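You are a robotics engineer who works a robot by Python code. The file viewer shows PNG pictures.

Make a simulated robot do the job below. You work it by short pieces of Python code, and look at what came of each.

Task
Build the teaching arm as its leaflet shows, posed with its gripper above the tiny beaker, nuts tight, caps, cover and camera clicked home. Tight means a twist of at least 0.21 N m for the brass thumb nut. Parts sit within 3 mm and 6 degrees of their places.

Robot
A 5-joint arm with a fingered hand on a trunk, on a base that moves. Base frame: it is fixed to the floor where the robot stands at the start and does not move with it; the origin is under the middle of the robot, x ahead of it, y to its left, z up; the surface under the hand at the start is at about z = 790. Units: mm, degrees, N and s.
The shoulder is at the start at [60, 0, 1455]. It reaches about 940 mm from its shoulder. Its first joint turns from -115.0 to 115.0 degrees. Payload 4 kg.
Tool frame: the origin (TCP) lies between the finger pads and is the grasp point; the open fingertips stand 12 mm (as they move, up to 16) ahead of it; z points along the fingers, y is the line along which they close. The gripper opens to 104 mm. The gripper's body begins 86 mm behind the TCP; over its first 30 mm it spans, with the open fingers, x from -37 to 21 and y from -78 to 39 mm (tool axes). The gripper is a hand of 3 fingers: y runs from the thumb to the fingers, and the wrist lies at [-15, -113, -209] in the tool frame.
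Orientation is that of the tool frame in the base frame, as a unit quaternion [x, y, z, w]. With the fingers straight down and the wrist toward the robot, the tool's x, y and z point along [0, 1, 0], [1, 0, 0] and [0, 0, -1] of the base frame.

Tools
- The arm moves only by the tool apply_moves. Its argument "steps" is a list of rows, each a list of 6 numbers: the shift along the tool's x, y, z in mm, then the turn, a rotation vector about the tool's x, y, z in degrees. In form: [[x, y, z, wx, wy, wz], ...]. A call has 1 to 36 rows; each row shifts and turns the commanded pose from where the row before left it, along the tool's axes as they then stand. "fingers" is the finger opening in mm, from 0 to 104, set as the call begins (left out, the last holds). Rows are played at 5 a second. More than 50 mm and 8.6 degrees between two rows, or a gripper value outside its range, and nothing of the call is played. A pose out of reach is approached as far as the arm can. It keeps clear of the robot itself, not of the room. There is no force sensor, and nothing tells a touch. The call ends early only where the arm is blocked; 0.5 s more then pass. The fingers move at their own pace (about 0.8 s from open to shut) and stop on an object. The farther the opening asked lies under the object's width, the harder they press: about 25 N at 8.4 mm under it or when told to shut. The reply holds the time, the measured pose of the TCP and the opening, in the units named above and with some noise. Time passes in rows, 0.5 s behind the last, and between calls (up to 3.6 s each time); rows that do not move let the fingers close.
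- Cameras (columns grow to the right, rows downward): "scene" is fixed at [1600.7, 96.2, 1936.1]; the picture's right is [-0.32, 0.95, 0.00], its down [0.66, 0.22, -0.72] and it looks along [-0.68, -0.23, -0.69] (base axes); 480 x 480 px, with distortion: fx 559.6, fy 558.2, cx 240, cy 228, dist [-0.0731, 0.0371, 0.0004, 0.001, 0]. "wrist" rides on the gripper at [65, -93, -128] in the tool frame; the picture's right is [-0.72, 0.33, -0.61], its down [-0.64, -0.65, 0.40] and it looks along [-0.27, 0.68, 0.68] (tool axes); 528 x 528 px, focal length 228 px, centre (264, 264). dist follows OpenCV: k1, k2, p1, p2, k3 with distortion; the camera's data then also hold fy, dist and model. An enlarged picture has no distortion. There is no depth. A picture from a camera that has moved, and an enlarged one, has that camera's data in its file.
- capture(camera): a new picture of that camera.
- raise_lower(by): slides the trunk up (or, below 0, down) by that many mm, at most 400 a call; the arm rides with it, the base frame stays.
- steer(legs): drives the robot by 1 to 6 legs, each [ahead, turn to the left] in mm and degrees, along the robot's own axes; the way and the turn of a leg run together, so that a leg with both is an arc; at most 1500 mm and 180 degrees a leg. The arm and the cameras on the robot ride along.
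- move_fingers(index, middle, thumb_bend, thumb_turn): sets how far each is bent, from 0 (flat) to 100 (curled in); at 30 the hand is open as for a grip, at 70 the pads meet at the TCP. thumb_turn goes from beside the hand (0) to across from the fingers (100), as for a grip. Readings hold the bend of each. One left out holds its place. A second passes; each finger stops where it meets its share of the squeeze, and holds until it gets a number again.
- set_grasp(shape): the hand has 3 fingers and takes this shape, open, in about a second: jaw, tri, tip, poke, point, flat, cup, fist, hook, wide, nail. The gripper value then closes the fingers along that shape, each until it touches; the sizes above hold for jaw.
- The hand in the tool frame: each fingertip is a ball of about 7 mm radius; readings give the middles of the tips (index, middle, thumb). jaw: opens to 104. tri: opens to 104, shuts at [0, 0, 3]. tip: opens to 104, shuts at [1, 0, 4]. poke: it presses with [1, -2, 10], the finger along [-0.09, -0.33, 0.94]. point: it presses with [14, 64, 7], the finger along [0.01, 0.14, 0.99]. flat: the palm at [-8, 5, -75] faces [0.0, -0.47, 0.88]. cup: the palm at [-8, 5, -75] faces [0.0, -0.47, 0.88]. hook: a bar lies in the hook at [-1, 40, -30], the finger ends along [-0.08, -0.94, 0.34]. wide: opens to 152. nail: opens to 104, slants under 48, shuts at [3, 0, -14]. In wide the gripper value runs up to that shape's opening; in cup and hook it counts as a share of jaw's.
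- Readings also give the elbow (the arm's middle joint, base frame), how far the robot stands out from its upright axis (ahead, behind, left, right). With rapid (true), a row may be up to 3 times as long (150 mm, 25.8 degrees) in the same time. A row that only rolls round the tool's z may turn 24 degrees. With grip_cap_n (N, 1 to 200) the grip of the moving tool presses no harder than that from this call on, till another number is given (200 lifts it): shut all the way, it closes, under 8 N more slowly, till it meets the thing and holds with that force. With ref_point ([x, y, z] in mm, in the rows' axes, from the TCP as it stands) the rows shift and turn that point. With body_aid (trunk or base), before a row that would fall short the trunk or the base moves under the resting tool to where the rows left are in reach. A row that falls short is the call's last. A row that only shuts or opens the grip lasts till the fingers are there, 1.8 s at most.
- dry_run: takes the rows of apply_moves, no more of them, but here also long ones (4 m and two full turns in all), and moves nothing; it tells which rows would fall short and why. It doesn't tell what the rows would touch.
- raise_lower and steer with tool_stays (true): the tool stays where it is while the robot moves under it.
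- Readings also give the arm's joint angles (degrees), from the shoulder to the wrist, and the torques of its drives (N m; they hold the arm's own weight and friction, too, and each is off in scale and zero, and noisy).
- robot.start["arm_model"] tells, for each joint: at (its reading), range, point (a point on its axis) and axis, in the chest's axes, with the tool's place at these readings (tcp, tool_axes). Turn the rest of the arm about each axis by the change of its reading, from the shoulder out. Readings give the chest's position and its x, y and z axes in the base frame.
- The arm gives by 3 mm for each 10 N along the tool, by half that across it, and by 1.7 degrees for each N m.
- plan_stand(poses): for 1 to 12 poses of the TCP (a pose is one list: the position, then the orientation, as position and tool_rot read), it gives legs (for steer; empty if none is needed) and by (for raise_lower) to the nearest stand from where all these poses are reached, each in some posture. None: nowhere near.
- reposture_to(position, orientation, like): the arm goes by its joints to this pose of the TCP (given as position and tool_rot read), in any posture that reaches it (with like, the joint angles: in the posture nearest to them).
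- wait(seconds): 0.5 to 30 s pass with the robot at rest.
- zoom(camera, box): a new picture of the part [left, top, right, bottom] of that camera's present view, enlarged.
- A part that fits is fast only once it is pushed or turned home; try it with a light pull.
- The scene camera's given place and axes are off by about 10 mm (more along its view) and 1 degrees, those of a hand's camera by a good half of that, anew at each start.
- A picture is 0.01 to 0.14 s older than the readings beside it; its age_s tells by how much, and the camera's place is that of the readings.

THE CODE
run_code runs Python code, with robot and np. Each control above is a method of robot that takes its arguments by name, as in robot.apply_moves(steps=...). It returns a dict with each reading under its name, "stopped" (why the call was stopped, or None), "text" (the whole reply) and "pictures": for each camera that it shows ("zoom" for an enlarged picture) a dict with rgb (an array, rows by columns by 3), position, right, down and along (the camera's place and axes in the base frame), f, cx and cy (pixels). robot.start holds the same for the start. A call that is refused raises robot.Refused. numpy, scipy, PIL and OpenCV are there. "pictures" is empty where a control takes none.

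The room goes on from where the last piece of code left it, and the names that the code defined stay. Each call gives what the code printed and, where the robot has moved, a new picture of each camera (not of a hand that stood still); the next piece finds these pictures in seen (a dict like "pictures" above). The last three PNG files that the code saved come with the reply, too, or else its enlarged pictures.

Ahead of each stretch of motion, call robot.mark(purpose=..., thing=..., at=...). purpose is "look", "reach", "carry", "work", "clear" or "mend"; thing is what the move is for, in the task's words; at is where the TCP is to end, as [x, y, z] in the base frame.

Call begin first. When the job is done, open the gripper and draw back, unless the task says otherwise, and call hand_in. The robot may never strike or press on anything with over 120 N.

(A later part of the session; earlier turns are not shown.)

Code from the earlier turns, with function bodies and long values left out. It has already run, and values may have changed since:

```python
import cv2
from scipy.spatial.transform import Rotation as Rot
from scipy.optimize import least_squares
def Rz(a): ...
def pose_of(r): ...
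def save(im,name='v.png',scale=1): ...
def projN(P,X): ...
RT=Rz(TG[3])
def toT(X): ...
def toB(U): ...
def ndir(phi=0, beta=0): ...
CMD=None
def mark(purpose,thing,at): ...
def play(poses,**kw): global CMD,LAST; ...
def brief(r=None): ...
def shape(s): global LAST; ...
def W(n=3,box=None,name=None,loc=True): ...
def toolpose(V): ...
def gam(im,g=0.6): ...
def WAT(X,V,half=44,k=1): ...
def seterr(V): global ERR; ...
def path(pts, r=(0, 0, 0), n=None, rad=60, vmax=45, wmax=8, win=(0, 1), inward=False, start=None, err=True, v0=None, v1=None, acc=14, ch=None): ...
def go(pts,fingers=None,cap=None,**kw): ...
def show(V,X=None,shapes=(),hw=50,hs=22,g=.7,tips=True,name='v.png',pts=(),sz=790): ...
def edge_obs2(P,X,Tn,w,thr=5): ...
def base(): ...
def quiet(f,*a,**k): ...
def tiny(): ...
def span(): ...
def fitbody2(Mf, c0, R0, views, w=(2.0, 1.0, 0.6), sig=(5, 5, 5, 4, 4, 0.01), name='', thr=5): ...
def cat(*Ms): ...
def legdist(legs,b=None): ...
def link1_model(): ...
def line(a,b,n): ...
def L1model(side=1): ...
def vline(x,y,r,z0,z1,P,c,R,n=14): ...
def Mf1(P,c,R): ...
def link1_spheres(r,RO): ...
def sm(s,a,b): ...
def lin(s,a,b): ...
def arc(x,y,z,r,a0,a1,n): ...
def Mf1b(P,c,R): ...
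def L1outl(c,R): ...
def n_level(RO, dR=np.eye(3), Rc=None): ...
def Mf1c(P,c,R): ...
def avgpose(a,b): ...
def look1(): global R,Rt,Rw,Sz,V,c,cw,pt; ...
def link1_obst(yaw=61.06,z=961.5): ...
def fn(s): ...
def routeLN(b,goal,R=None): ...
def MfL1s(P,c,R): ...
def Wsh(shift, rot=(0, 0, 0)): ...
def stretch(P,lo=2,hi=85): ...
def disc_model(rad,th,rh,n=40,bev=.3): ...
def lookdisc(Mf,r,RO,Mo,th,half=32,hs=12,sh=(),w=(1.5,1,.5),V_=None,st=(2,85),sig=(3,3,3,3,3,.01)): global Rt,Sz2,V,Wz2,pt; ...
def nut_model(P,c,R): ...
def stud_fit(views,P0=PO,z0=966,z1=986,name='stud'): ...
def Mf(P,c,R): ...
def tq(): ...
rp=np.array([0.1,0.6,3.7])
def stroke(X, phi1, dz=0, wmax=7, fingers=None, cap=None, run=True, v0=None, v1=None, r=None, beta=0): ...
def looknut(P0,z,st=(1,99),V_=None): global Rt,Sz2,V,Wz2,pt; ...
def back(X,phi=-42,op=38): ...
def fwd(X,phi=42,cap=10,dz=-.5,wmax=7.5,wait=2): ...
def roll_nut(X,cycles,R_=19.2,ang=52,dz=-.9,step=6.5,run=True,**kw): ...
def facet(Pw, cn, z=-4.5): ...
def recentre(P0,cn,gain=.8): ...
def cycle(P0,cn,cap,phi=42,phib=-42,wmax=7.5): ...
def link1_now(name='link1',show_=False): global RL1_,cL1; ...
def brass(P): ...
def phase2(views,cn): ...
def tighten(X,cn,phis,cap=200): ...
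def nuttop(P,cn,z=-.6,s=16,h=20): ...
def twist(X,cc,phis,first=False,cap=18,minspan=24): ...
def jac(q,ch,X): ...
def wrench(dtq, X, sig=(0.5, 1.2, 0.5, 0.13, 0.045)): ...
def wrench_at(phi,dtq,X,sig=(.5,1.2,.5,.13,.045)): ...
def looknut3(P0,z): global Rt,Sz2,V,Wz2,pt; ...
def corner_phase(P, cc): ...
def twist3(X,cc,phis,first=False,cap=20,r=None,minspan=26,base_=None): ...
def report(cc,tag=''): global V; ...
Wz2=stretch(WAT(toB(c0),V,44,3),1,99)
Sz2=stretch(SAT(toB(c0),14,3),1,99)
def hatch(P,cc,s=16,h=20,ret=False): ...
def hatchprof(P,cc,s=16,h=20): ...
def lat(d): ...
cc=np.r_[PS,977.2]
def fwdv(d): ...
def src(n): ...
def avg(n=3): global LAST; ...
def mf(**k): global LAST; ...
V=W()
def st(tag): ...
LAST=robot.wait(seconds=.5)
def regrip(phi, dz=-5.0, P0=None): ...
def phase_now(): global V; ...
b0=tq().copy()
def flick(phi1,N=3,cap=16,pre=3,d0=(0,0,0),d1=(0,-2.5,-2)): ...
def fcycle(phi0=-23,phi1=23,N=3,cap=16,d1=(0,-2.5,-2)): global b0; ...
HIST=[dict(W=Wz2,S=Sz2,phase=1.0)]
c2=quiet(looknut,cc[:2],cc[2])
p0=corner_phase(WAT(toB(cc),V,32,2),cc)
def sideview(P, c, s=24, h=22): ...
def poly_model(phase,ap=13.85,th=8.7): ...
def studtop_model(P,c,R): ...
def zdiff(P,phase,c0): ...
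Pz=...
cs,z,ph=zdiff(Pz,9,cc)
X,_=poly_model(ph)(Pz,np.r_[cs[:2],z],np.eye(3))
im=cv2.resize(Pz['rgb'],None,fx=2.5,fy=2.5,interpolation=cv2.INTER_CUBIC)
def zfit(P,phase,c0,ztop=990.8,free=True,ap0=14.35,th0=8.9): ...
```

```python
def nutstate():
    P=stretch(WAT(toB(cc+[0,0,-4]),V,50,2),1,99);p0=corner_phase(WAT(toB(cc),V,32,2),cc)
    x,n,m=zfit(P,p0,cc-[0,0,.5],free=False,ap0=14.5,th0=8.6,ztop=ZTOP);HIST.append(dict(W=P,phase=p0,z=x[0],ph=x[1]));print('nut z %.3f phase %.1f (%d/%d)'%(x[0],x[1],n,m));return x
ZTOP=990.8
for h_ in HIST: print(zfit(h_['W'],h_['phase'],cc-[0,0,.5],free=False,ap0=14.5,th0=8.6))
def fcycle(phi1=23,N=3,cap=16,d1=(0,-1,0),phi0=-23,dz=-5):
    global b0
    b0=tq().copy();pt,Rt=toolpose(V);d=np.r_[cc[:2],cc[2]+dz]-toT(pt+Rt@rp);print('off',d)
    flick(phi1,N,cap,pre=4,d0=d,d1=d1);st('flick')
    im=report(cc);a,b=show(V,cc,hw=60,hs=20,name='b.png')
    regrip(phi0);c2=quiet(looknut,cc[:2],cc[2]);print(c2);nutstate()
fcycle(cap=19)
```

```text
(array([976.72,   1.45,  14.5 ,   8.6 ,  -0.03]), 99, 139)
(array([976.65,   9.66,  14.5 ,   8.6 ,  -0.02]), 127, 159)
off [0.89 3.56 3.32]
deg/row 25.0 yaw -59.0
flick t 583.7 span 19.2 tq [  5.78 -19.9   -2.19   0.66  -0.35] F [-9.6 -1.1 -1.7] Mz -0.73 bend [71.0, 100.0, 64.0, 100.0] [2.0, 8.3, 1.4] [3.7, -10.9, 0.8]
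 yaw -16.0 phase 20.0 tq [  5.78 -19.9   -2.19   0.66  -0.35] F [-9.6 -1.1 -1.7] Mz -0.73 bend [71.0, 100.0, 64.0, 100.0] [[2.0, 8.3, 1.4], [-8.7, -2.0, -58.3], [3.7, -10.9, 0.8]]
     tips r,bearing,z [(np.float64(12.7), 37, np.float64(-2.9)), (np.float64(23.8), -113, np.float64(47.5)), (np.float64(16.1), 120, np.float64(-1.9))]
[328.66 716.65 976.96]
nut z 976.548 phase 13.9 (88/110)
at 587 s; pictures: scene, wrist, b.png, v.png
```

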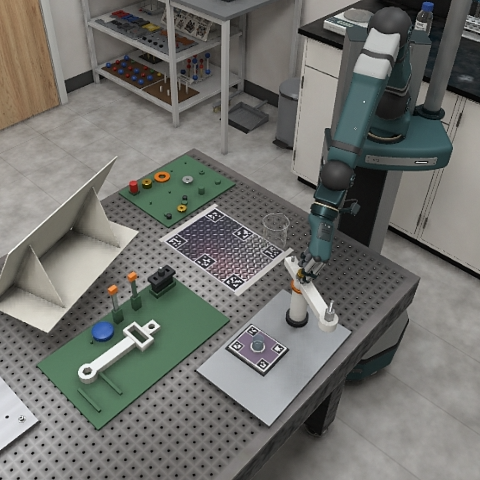

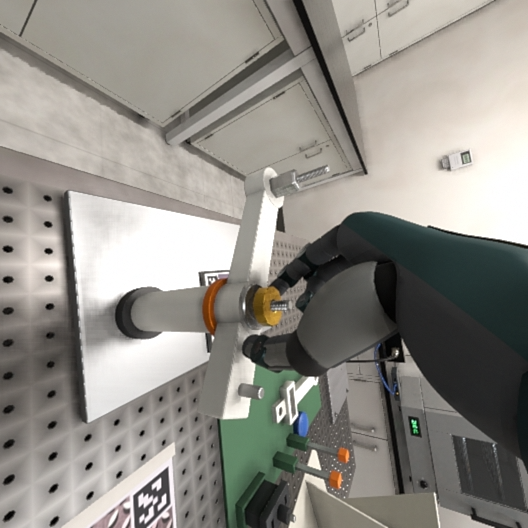

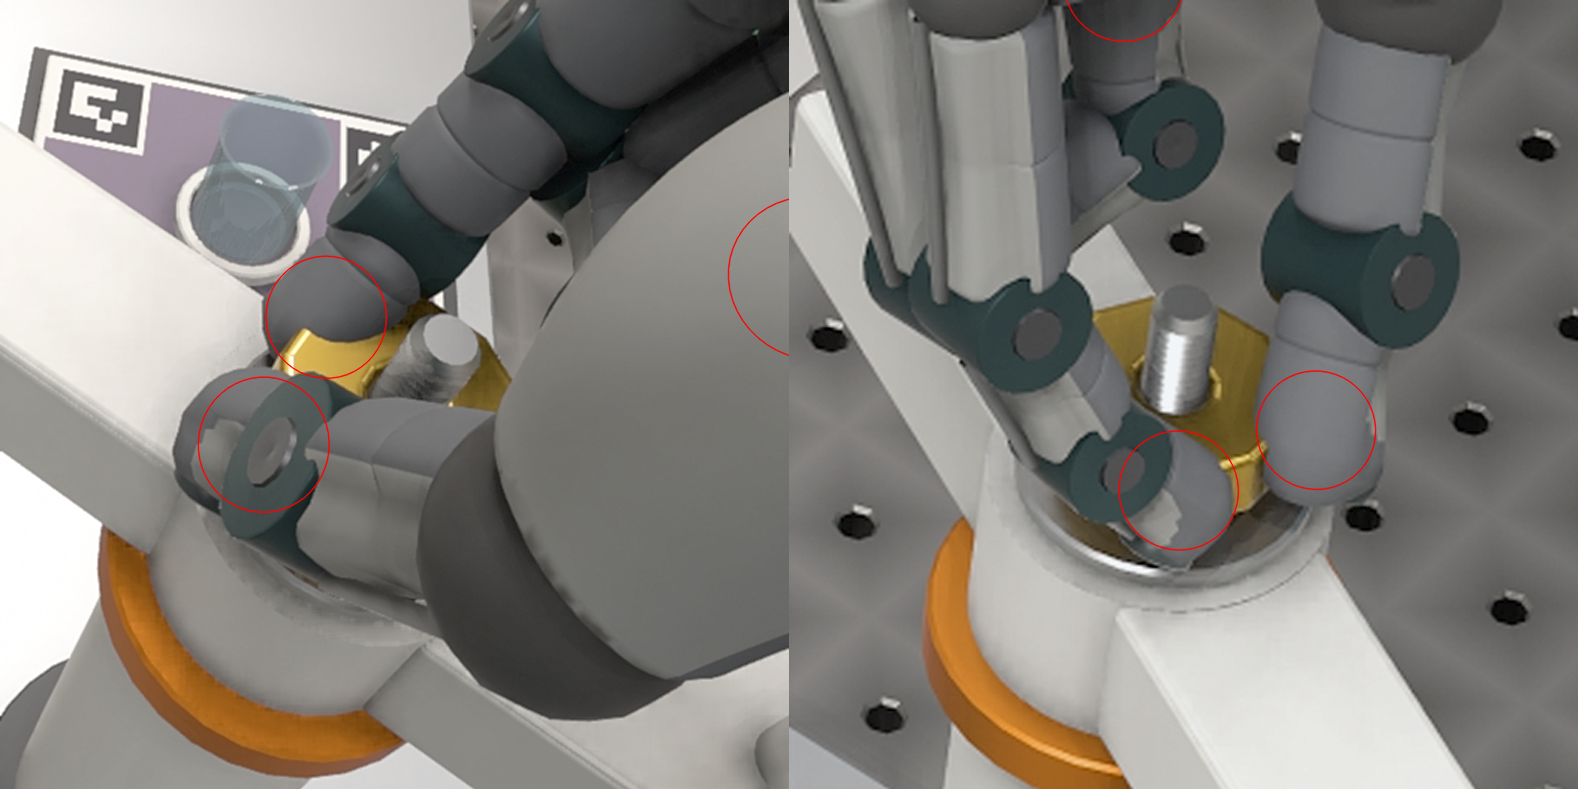

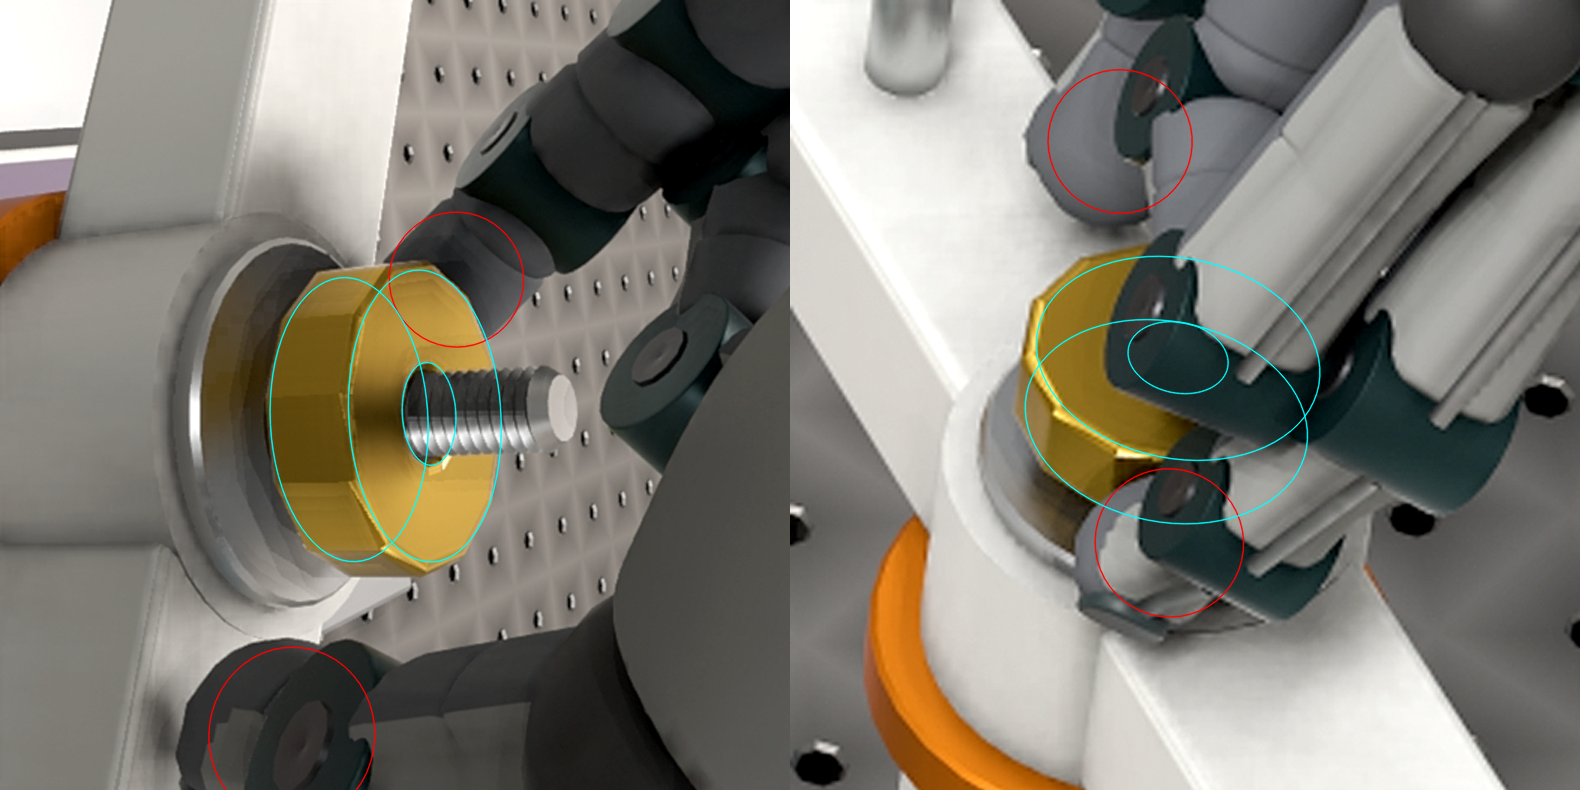

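```python
def recc():
    global cc
    Wz=HIST[-1]['W'];cs=quiet(stud_fit,[Wz,Sz2],P0=c2[:2],z0=cc[2]+3,z1=cc[2]+10);cc=np.r_[cs[:2],cc[2]];print('cc',cc)
c2=quiet(looknut,[328.7,716.7],977);cc[2]=976.9;recc();nutstate()
def fcycle(phi1=23,N=4,cap=16,d1=(0,-2,0),phi0=-23,dz=-5):
    global b0,c2
    b0=tq().copy();pt,Rt=toolpose(V);d=np.r_[cc[:2],cc[2]+dz]-toT(pt+Rt@rp);print('off',d)
    if np.linalg.norm(d)>4:
        play([CMD,(CMD[0]+RT@d,CMD[1])]);c2=quiet(looknut,cc[:2],cc[2]);pt,Rt=toolpose(V);d=np.r_[cc[:2],cc[2]+dz]-toT(pt+Rt@rp);print('off',d)
    X0=toT(CMD[0]+CMD[1]@rp)+d
    flick(phi1,N,cap,pre=3,d0=d,d1=d1);st('flick');print('   meas-cmd',(pose_of(LAST)[0]-CMD[0])@RT,np.degrees(Rot.from_matrix(pose_of(LAST)[1]@CMD[1].T).as_rotvec())@RT)
    im=report(cc);a,b=show(V,cc,hw=60,hs=20,name='b.png')
    ps=stroke(X0,phi0,wmax=8.2,run=False,v0=22,v1=22);play([CMD]+ps,fingers=38)
    c2=quiet(looknut,cc[:2],cc[2]);print(c2);nutstate();recc()
    print('   meas-cmd',(pose_of(LAST)[0]-CMD[0])@RT,'off',np.r_[cc[:2],cc[2]+dz]-toT(pt+Rt@rp))
fcycle()
```

```text
cc [325.86 716.87 976.9 ]
nut z 975.935 phase 19.3 (43/76)
off [-0.3   5.41 -0.14]
off [-0.19 -0.17  0.05]
deg/row 18.8 yaw -58.4
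flick t 590.3 span 37.2 tq [  1.01 -23.01  -3.5   -0.15  -0.09] F [-3.4 -2.4 -3.6] Mz 0.04 bend [60.0, 98.0, 61.0, 100.0] [1.1, 19.9, 4.3] [-1.1, -17.3, 1.8]
   meas-cmd [-0.92  5.23  6.52] [ 0.39 -0.02  0.12]
 yaw -16.3 phase 28.0 tq [  1.01 -23.01  -3.5   -0.15  -0.09] F [-3.4 -2.4 -3.6] Mz 0.04 bend [60.0, 98.0, 61.0, 100.0] [[1.1, 19.9, 4.3], [-8.6, -4.1, -53.8], [-1.1, -17.3, 1.8]]
     tips r,bearing,z [(np.float64(20.4), -5, np.float64(-4.7)), (np.float64(28.5), -114, np.float64(44.7)), (np.float64(17.2), 161, np.float64(-3.3))]
[328.37 716.54 977.1 ]
nut z 975.744 phase 15.3 (57/80)
cc [328.72 716.43 976.9 ]
   meas-cmd [-3.27  1.8   5.24] off [ 2.67 -0.61  0.05]
at 594 s; pictures: scene, wrist, b.png, v.png
```

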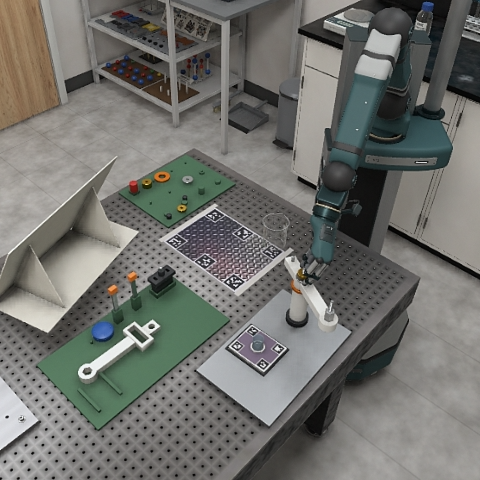

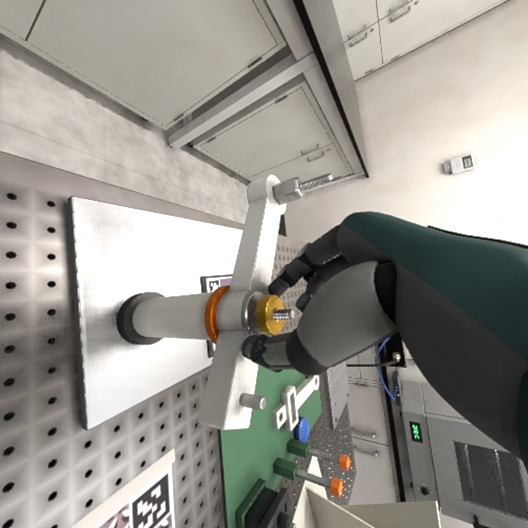

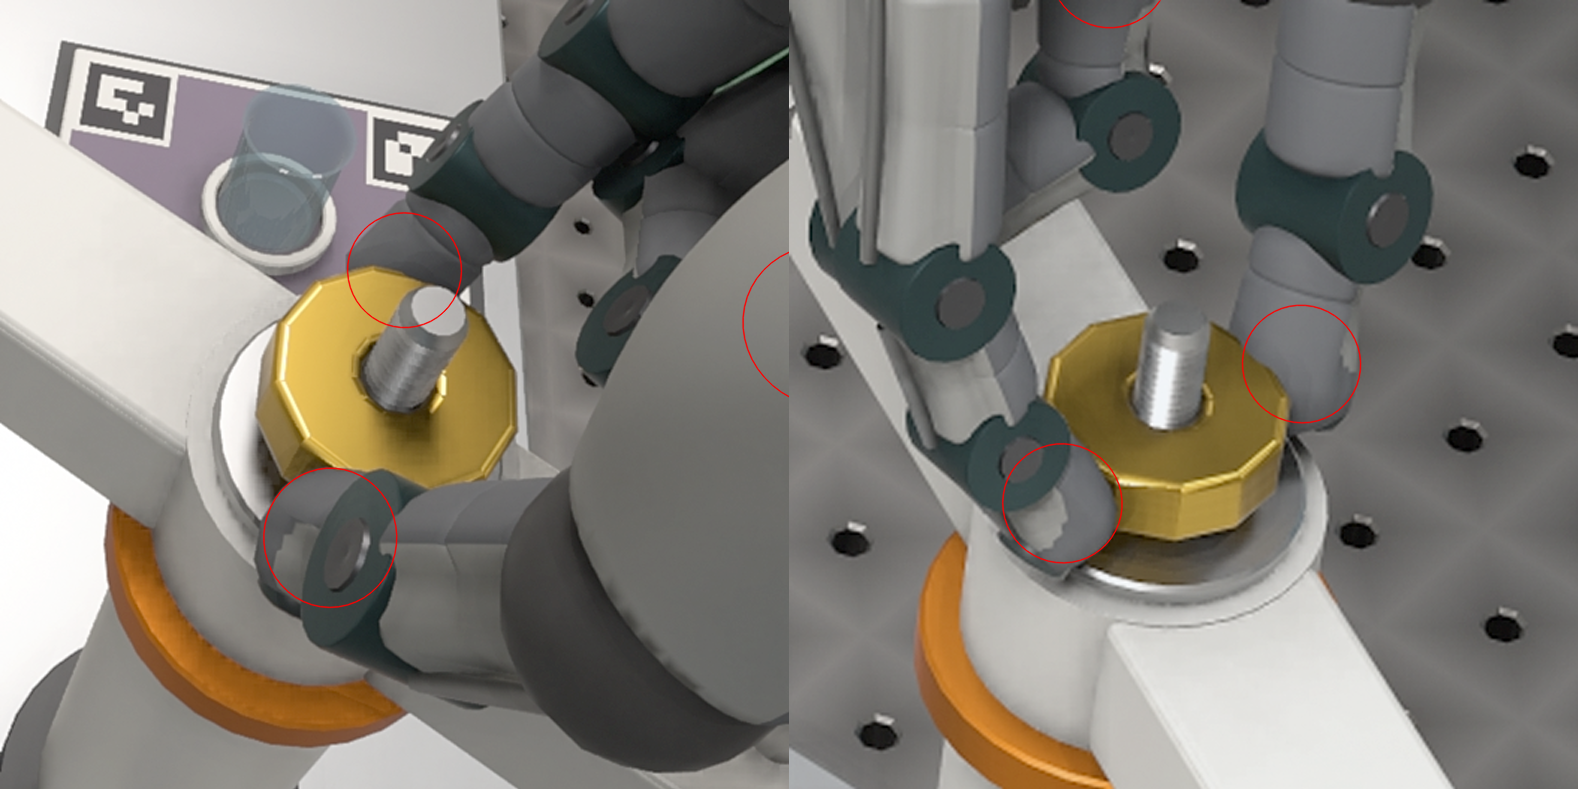

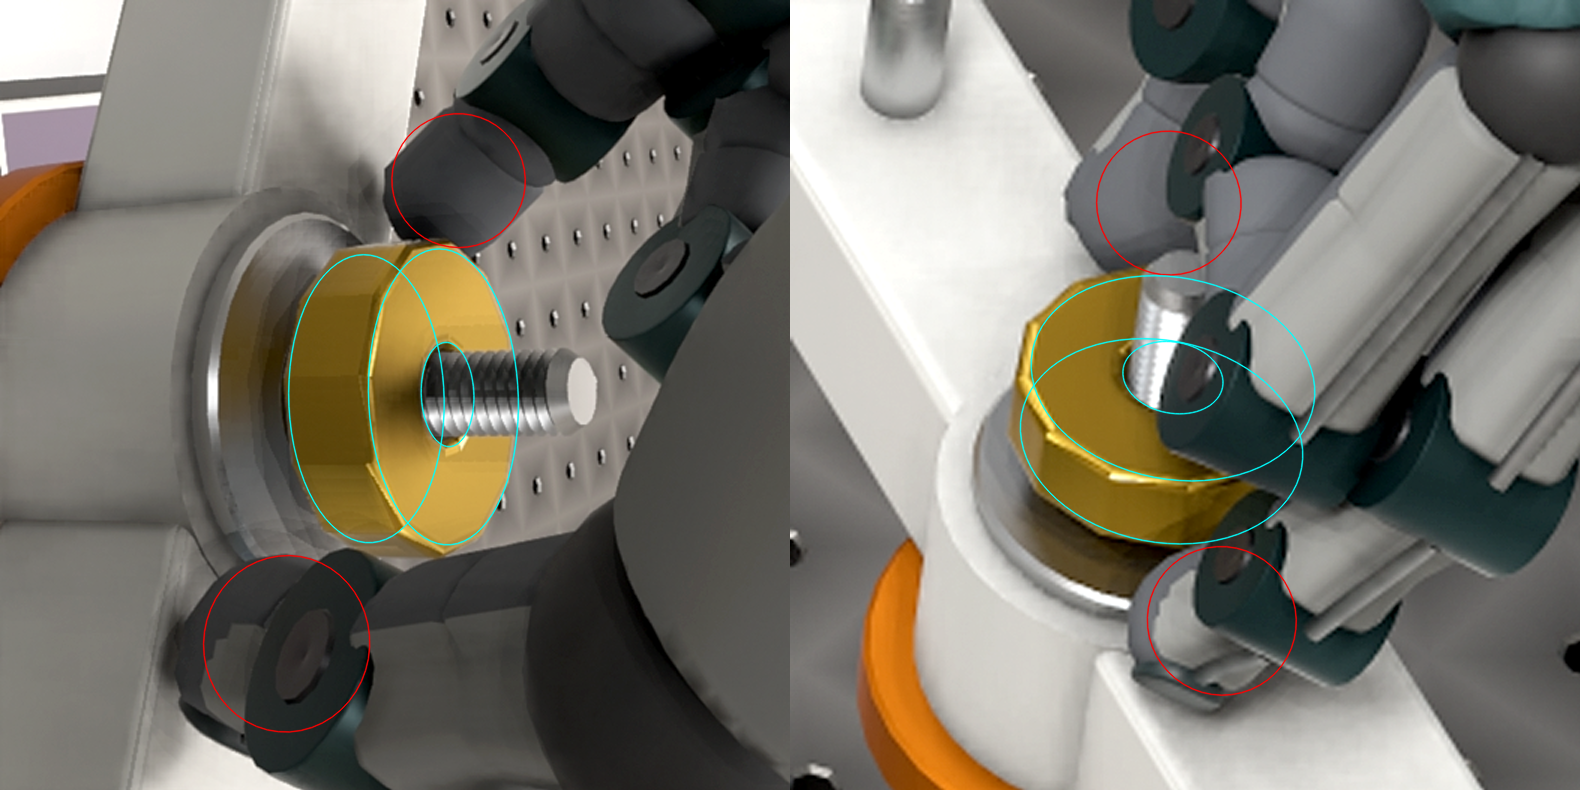

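```python
def recc():
    global cc
    cs=quiet(stud_fit,[Wz2,Sz2],P0=c2[:2]+[.3,-.05],z0=cc[2]+3,z1=cc[2]+10)
    if np.linalg.norm(cs[:2]-c2[:2])>.9: cs=c2+[.3,-.05,0]
    cc=np.r_[cs[:2],cc[2]];print('cc',cc)
c2=quiet(looknut,cc[:2],cc[2]);print(c2);recc();nutstate()
save(nuttop(WAT(toB(cc),V,32,2),cc))
```

```text
[328.3  716.16 977.06]
cc [328.26 716.13 976.9 ]
nut z 976.578 phase 22.4 (38/91)
at 594 s; pictures: v.png
```

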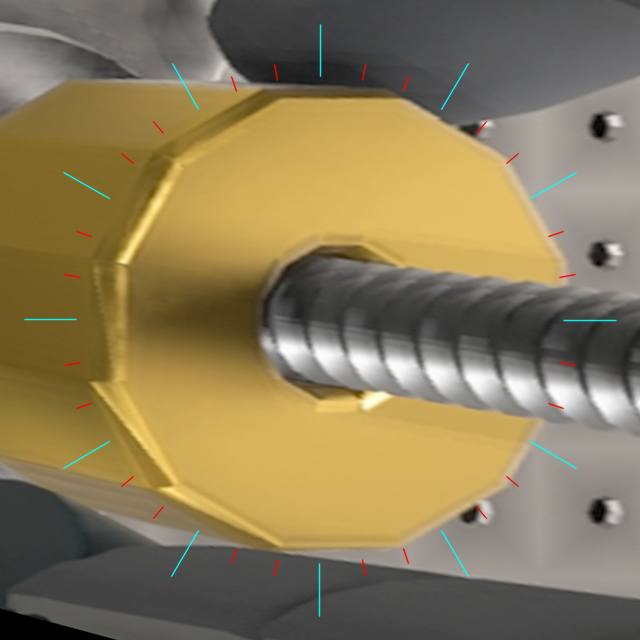

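```python
def nutstate():
    P=stretch(WAT(toB(cc+[0,0,-4]),V,50,2),1,99)
    R_=[zfit(P,p0,cc-[0,0,.35],free=False,ap0=14.5,th0=8.6,ztop=ZTOP) for p0 in range(0,30,4)]
    x,n,m=max(R_,key=lambda r:r[1]);HIST.append(dict(W=P,z=x[0],phase=x[1]));print('nut z %.3f phase %.1f (%d/%d)'%(x[0],x[1]%30,n,m));return x
nutstate()
fcycle(cap=18,N=4,d1=(0,-3,0))
```

```text
nut z 976.646 phase 14.8 (88/139)
off [ 2.98 -1.35  0.56]
deg/row 18.8 yaw -59.4
flick t 595.6 span 24.9 tq [ -1.99 -19.34  -3.43  -0.17  -0.04] F [1.1 0.3 6.9] Mz 0.08 bend [66.0, 99.0, 64.0, 100.0] [-0.8, 13.2, 3.0] [-7.9, -11.7, -0.2]
   meas-cmd [-2.2   0.13  6.76] [ 0.43 -0.08 -0.1 ]
 yaw -16.6 phase 2.5 tq [ -1.99 -19.34  -3.43  -0.17  -0.04] F [1.1 0.3 6.9] Mz 0.08 bend [66.0, 99.0, 64.0, 100.0] [[-0.8, 13.2, 3.0], [-9.7, -3.7, -56.6], [-7.9, -11.7, -0.2]]
     tips r,bearing,z [(np.float64(15.0), -35, np.float64(-2.2)), (np.float64(36.8), -111, np.float64(48.8)), (np.float64(16.4), -147, np.float64(-2.1))]
[328.41 716.81 977.04]
nut z 976.609 phase 2.4 (114/156)
cc [328.71 716.76 976.9 ]
   meas-cmd [-2.63  0.57  5.38] off [ 3.43 -0.72  0.56]
at 599 s; pictures: scene, wrist, b.png, v.png
```

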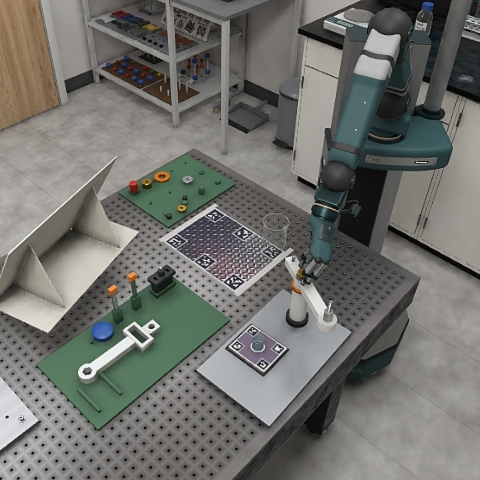

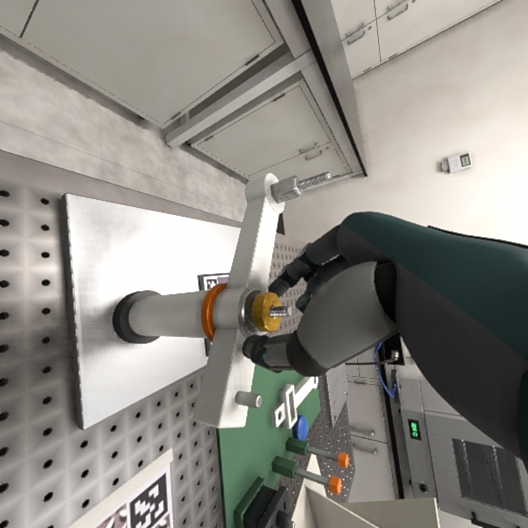

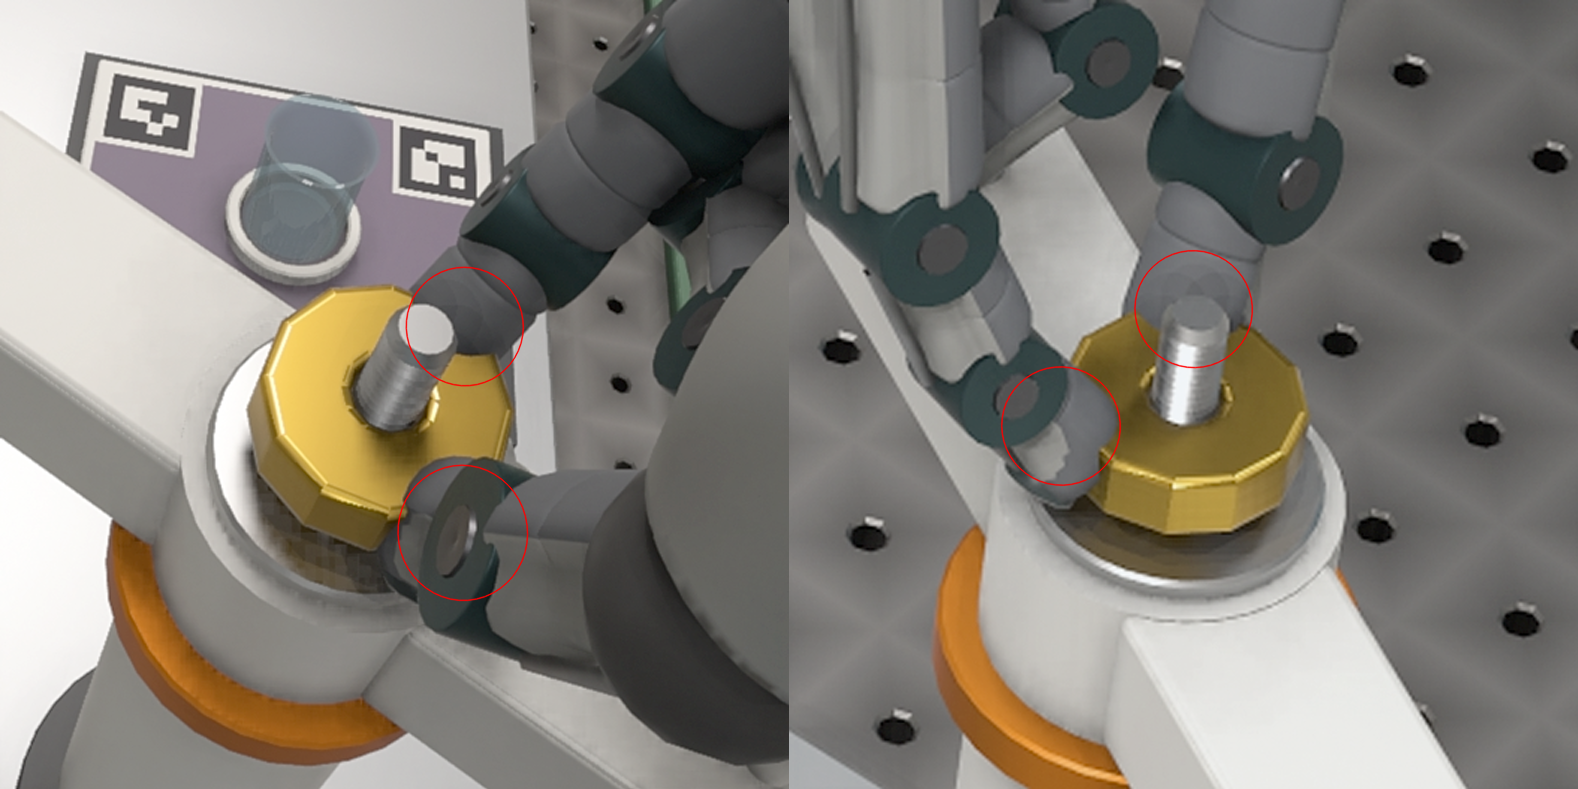

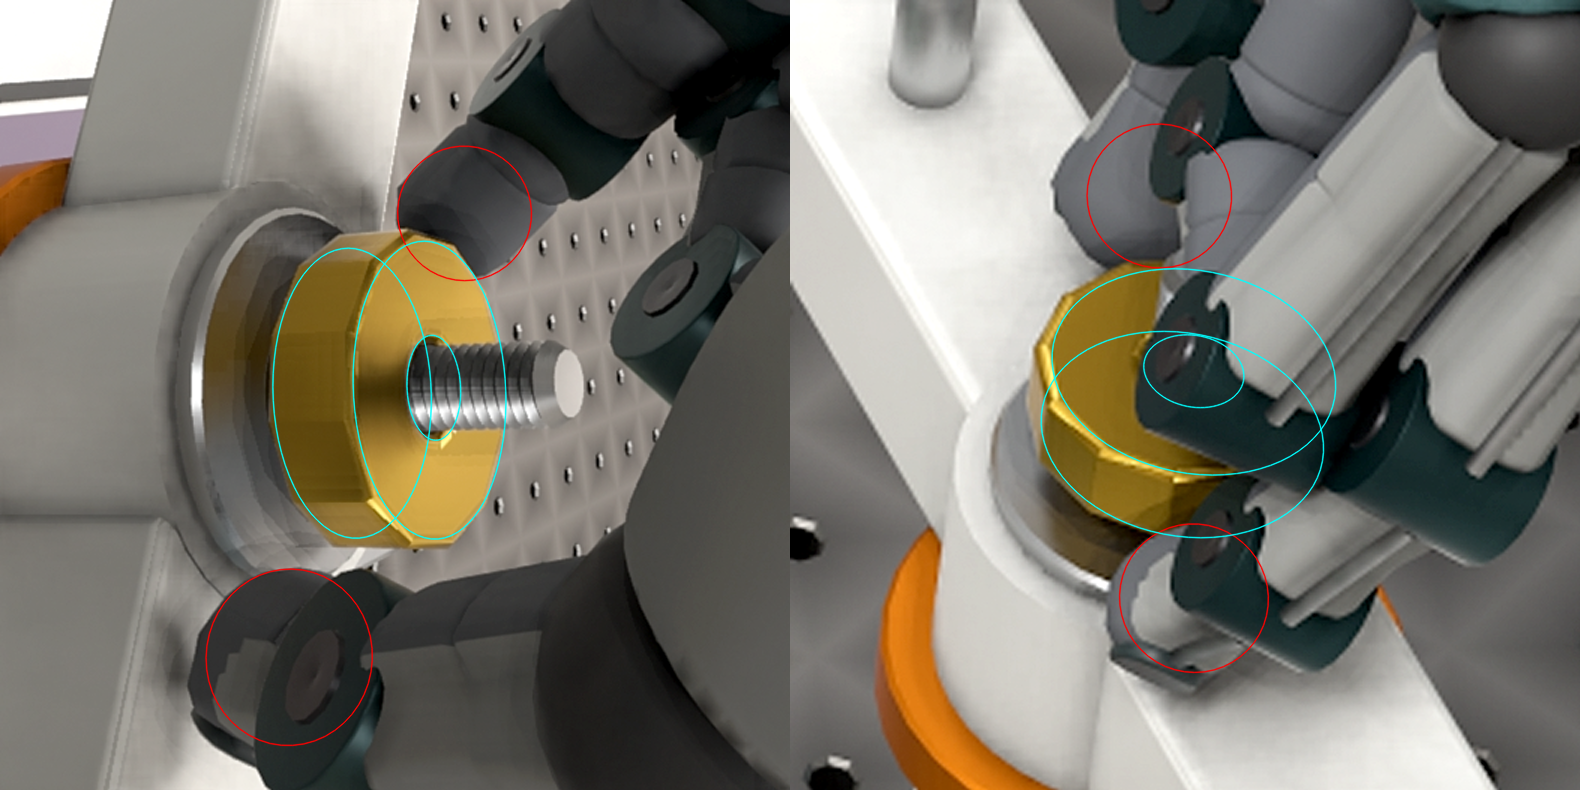

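```python
X=toT(CMD[0]+CMD[1]@rp)
mark('work','brass thumb nut',toB(cc+[0,0,25]))
go([X+[0,0,27]],r=rp,err=False,n=ndir(-17))
shape('jaw');brief()
V=W();pt,Rt=seterr(V)
rp_tip=rp.copy();rp=np.array([-2.4,-0.5,3.6])
ps=path([cc+[0,0,10],cc+[0,0,-2.6]],r=rp,n=ndir(-17),vmax=12,rad=8)
play(ps,fingers=38)
c2=looknut3(cc[:2],cc[2]);brief();print('pinch',toT(pt+Rt@rp)-cc);nutstate()
```

```text
t 602 T [ 329.12  718.95 1002.4 ] gap 96.1 q [ 26.5  26.9 109.2   3.5 -27. ] yawT 36.1 tips [[5.7, 55.6, 3.1], [-10.2, 54.8, 3.4], [0.3, -58.6, 2.0]] bend [32.0, 33.0, 33.0, 98.0]
   meas-cmd (T) [-2.82  1.73  5.05] rot [-0.01 -0.19  0.19] tq [ -0.52 -23.23  -5.14  -0.62  -0.02]
locate n 79 rms 0.31 shift(T) [-1.61 -2.79 -0.7 ] rot [ 0.05 -0.08 -0.01]
true T [ 327.35  716.11 1002.57] ERR(T) [-4.59 -1.11  5.23] rot err(T) [ 0.05 -0.22  0.38]
locate n 63 rms 0.32 shift(T) [-2.41 -0.67 -0.06] rot [-0.03  0.06 -0.08]
true T [327.3  720.13 976.91] ERR(T) [-4.43 -0.73  5.09] rot err(T) [ 0.2  -0.19  0.16]
nut c [328.3  716.77 976.99] yaw 0.00 tilt(u,v) [-1.23  0.36] inl 137 / 184 med 0.14
tips [array([345.15, 738.77, 971.29]), array([355.19, 725.77, 976.4 ]), array([306.56, 703.29, 974.03])] centre [328.86 716.34 974.14]
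t 607 T [328.54 721.31 978.3 ] gap 38.9 q [ 26.1  29.9 109.5   0.2 -26.8] yawT 36.2 tips [[5.9, 25.4, 4.2], [-11.3, 25.8, 4.1], [-0.4, -26.7, 3.0]] bend [56.0, 55.0, 55.0, 100.0]
   meas-cmd (T) [-3.19  0.45  6.49] rot [ 0.2  -0.23  0.03] tq [ -0.43 -24.08  -4.83  -0.55  -0.03]
pinch [ 0.18  0.39 -2.74]
nut z 976.601 phase 1.9 (87/139)
at 607 s; pictures: scene, wrist, v.png
```

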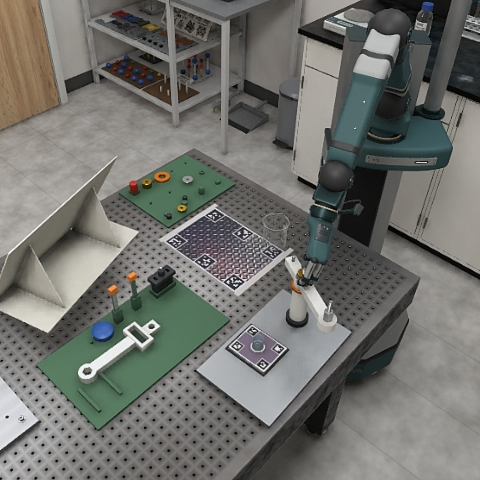

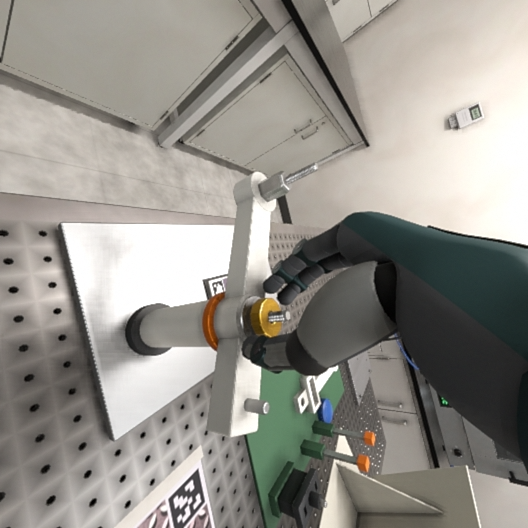

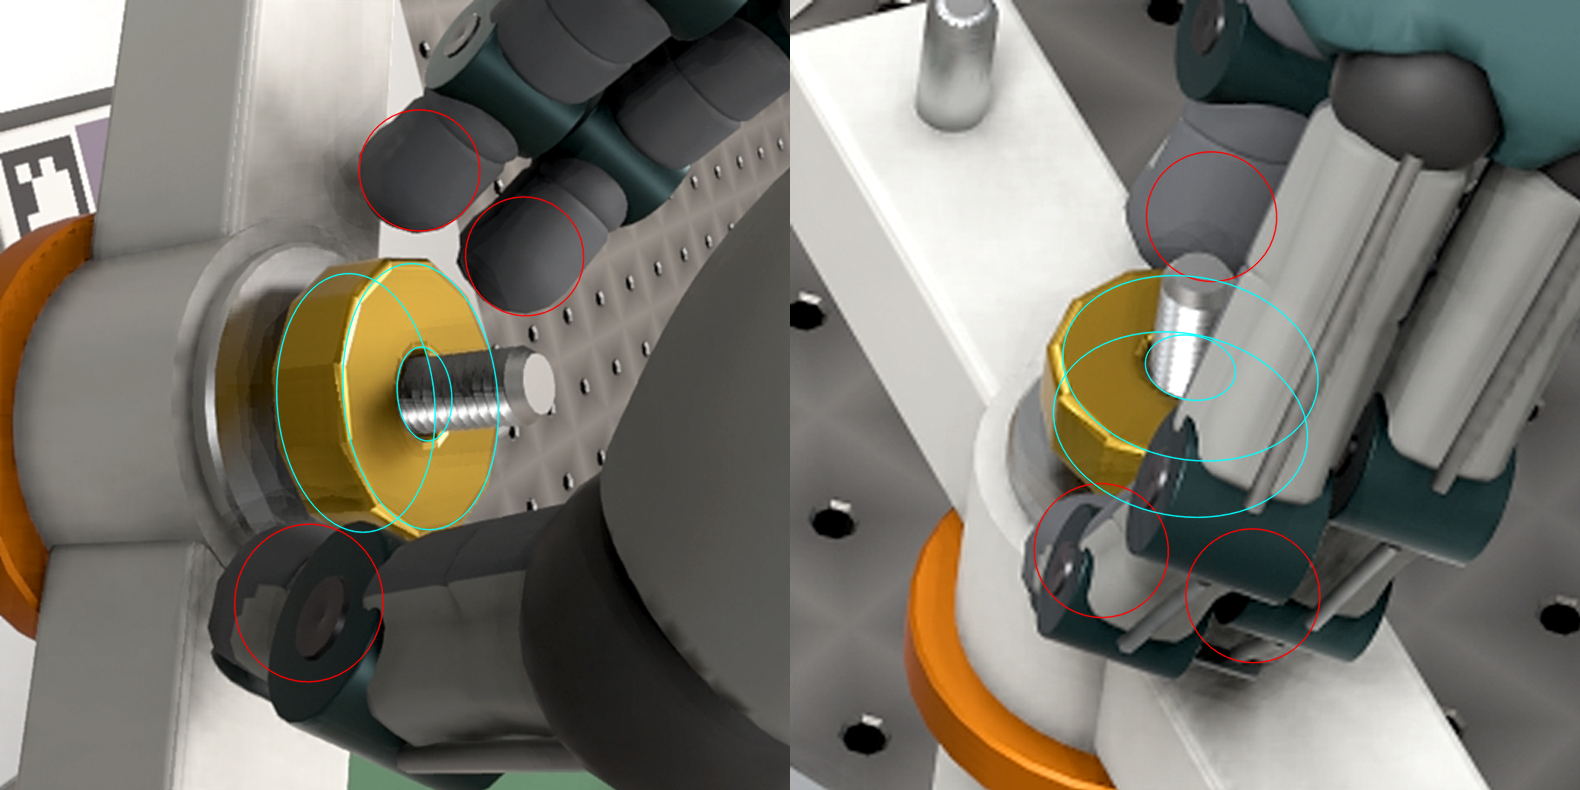

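```python
def st(tag):
    w,s=wrench(tq()-b0,cc+[0,0,-5]);Ft=CMD[1].T@RT@w[:3]
    print(tag,'t %.1f'%LAST['clock'],'span %.1f'%span(),'tq',tq(),'F',Ft.round(1),'Mz %.2f'%w[5],'bend',LAST['bend'],LAST['fingertips'])
mark('work','brass thumb nut',toB(cc+[0,0,1]))
fcycle(phi1=17,N=3,cap=22,d1=(0,-1.5,0),phi0=-17,dz=-2.7)
```

```text
off [-0.18 -0.39  0.04]
deg/row 19.0 yaw -45.9
flick t 609.2 span 23.4 tq [  2.83 -12.19  -2.39  -0.3   -0.41] F [-6.6 14.8 22.5] Mz 0.10 bend [69.0, 63.0, 63.0, 100.0] [[6.0, 10.3, 2.9], [-11.3, 14.8, 4.8], [-5.9, -13.1, 1.1]]
   meas-cmd [-2.83  5.58 10.14] [ 0.35 -0.5   0.06]
 yaw -9.7 phase 23.5 tq [  2.83 -12.19  -2.39  -0.3   -0.41] F [-6.6 14.8 22.5] Mz 0.10 bend [69.0, 63.0, 63.0, 100.0] [[6.0, 10.3, 2.9], [-11.3, 14.8, 4.8], [-5.9, -13.1, 1.1]]
     tips r,bearing,z [(np.float64(14.1), 35, np.float64(5.5)), (np.float64(15.7), -32, np.float64(-1.4)), (np.float64(13.6), 179, np.float64(3.5))]
[328.33 716.67 976.85]
nut z 976.658 phase 22.3 (90/121)
cc [328.78 716.56 976.9 ]
   meas-cmd [-2.83  1.67  5.74] off [-0.11 -0.59  0.04]
at 612 s; pictures: scene, wrist, b.png, v.png
```

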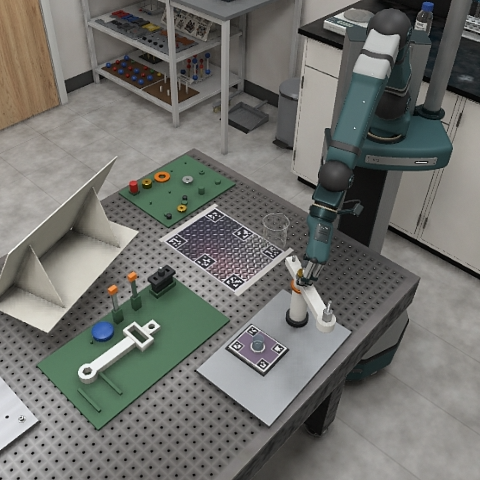

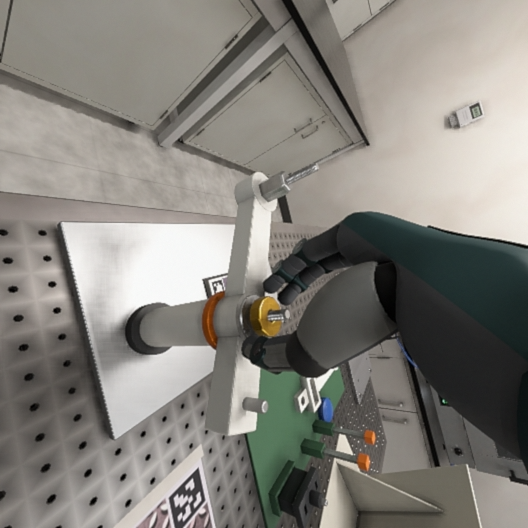

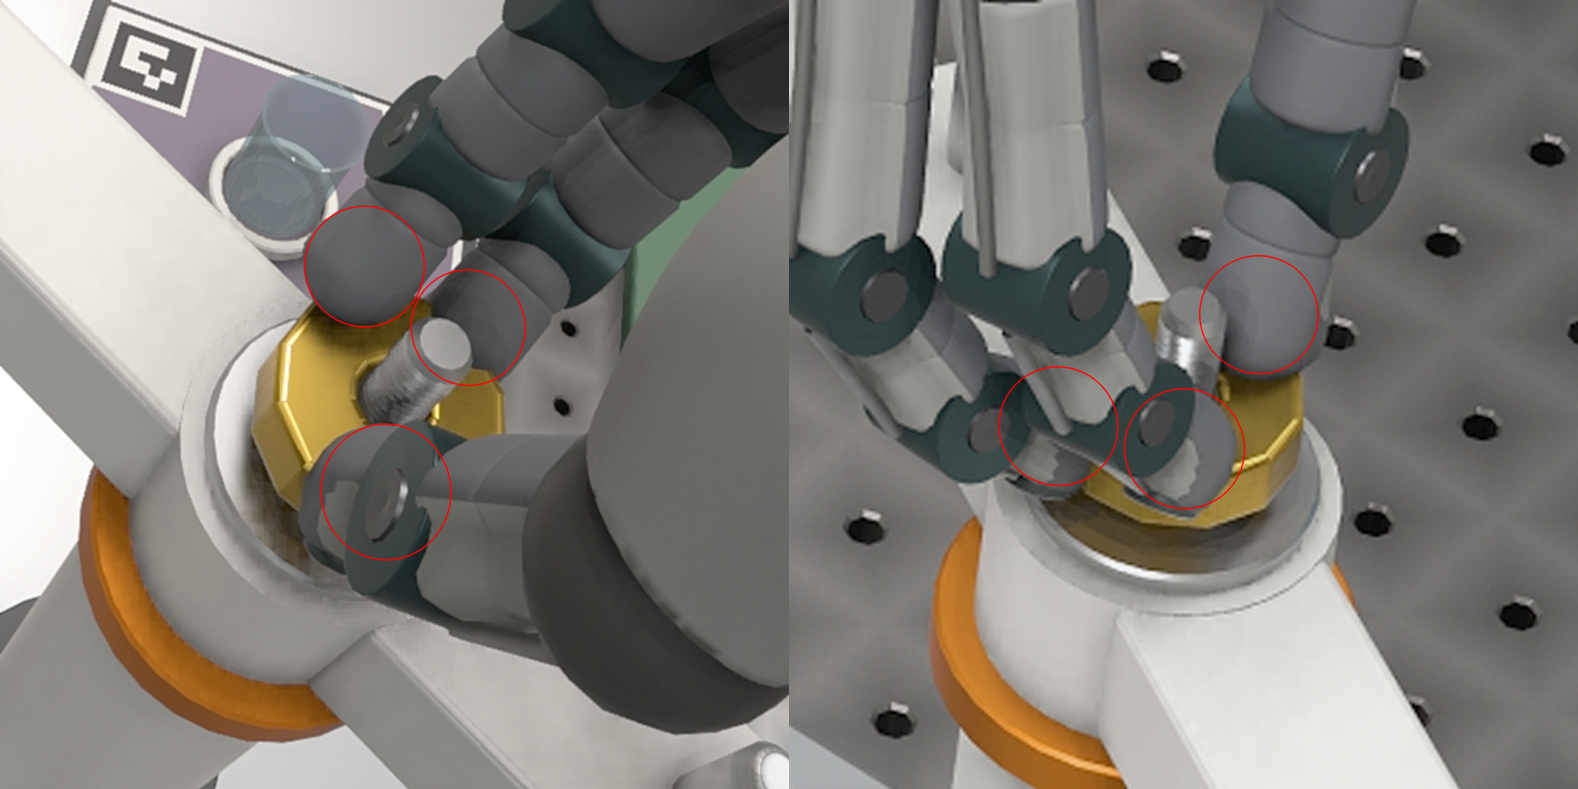

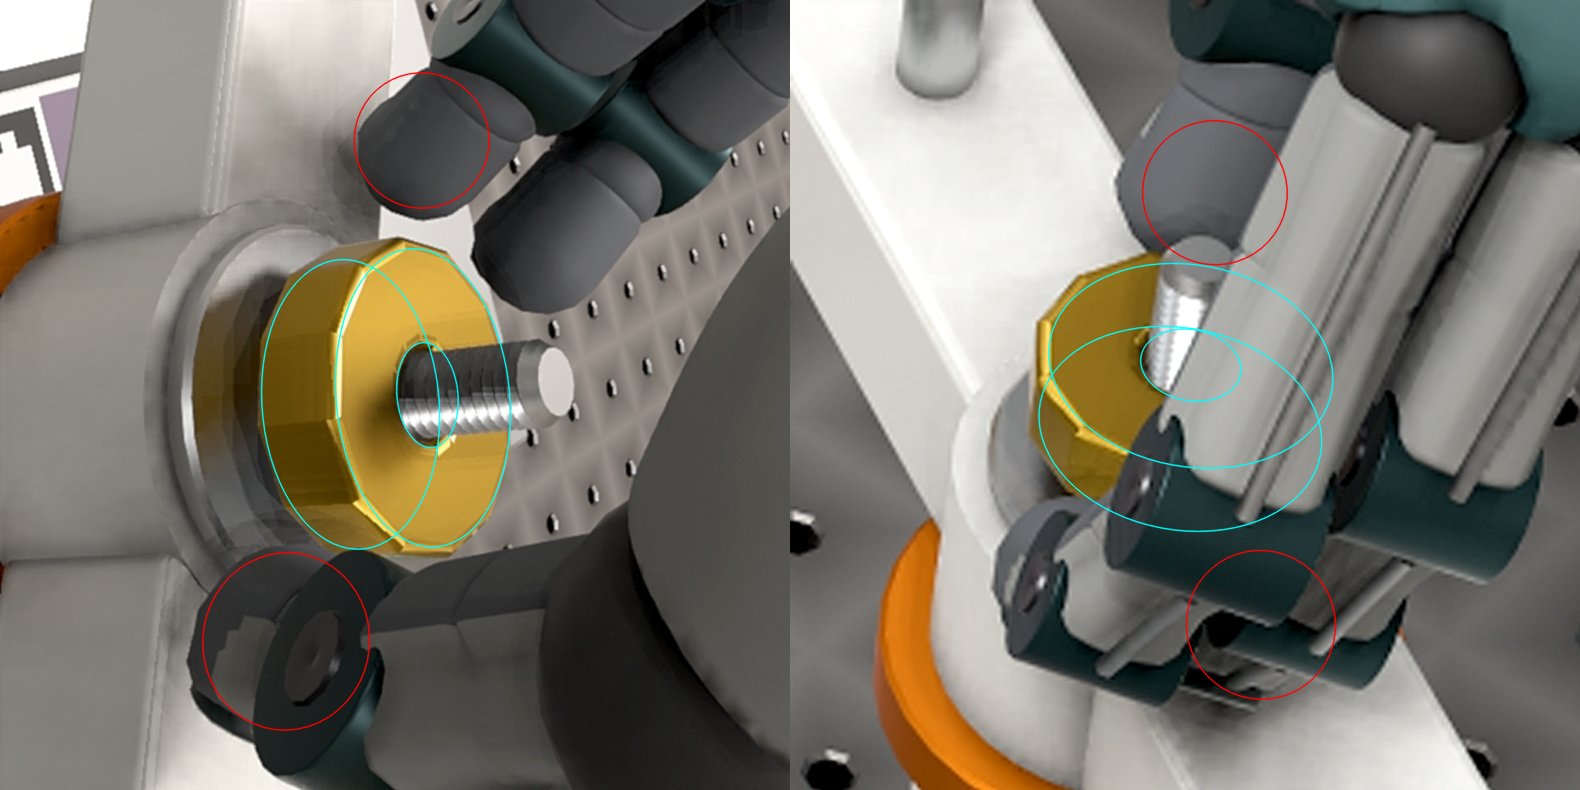

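```python
X=toT(CMD[0]+CMD[1]@rp)
ps=stroke(X+[0,0,-2.6],-14,wmax=8,run=False,v0=22,v1=22);play(ps)
c2=quiet(looknut,cc[:2],cc[2])
fcycle(phi1=13,N=2,cap=19,d1=(0,-2.5,-.5),phi0=-14,dz=-5.4)
```

```text
off [-1.16  0.9  -0.71]
deg/row 23.1 yaw -37.3
flick t 615.4 span 28.6 tq [ -3.4  -19.47  -4.48  -0.45   0.16] F [4.9 2.3 8.2] Mz 0.01 bend [65.0, 70.0, 62.0, 100.0] [[6.8, 13.6, 3.6], [-11.4, 9.9, 0.9], [-3.3, -15.0, 2.1]]
   meas-cmd [-2.74 -2.35  5.84] [ 0.1  -0.23 -0.07]
 yaw -4.8 phase 23.0 tq [ -3.4  -19.47  -4.48  -0.45   0.16] F [4.9 2.3 8.2] Mz 0.01 bend [65.0, 70.0, 62.0, 100.0] [[6.8, 13.6, 3.6], [-11.4, 9.9, 0.9], [-3.3, -15.0, 2.1]]
     tips r,bearing,z [(np.float64(14.0), 14, np.float64(-2.2)), (np.float64(16.8), -60, np.float64(-3.7)), (np.float64(16.4), -165, np.float64(-3.1))]
[328.42 716.61 977.01]
nut z 976.594 phase 23.4 (110/152)
cc [327.89 716.72 976.9 ]
   meas-cmd [-2.21  0.69  6.78] off [-2.04  1.06 -0.71]
at 618 s; pictures: scene, wrist, b.png, v.png
```

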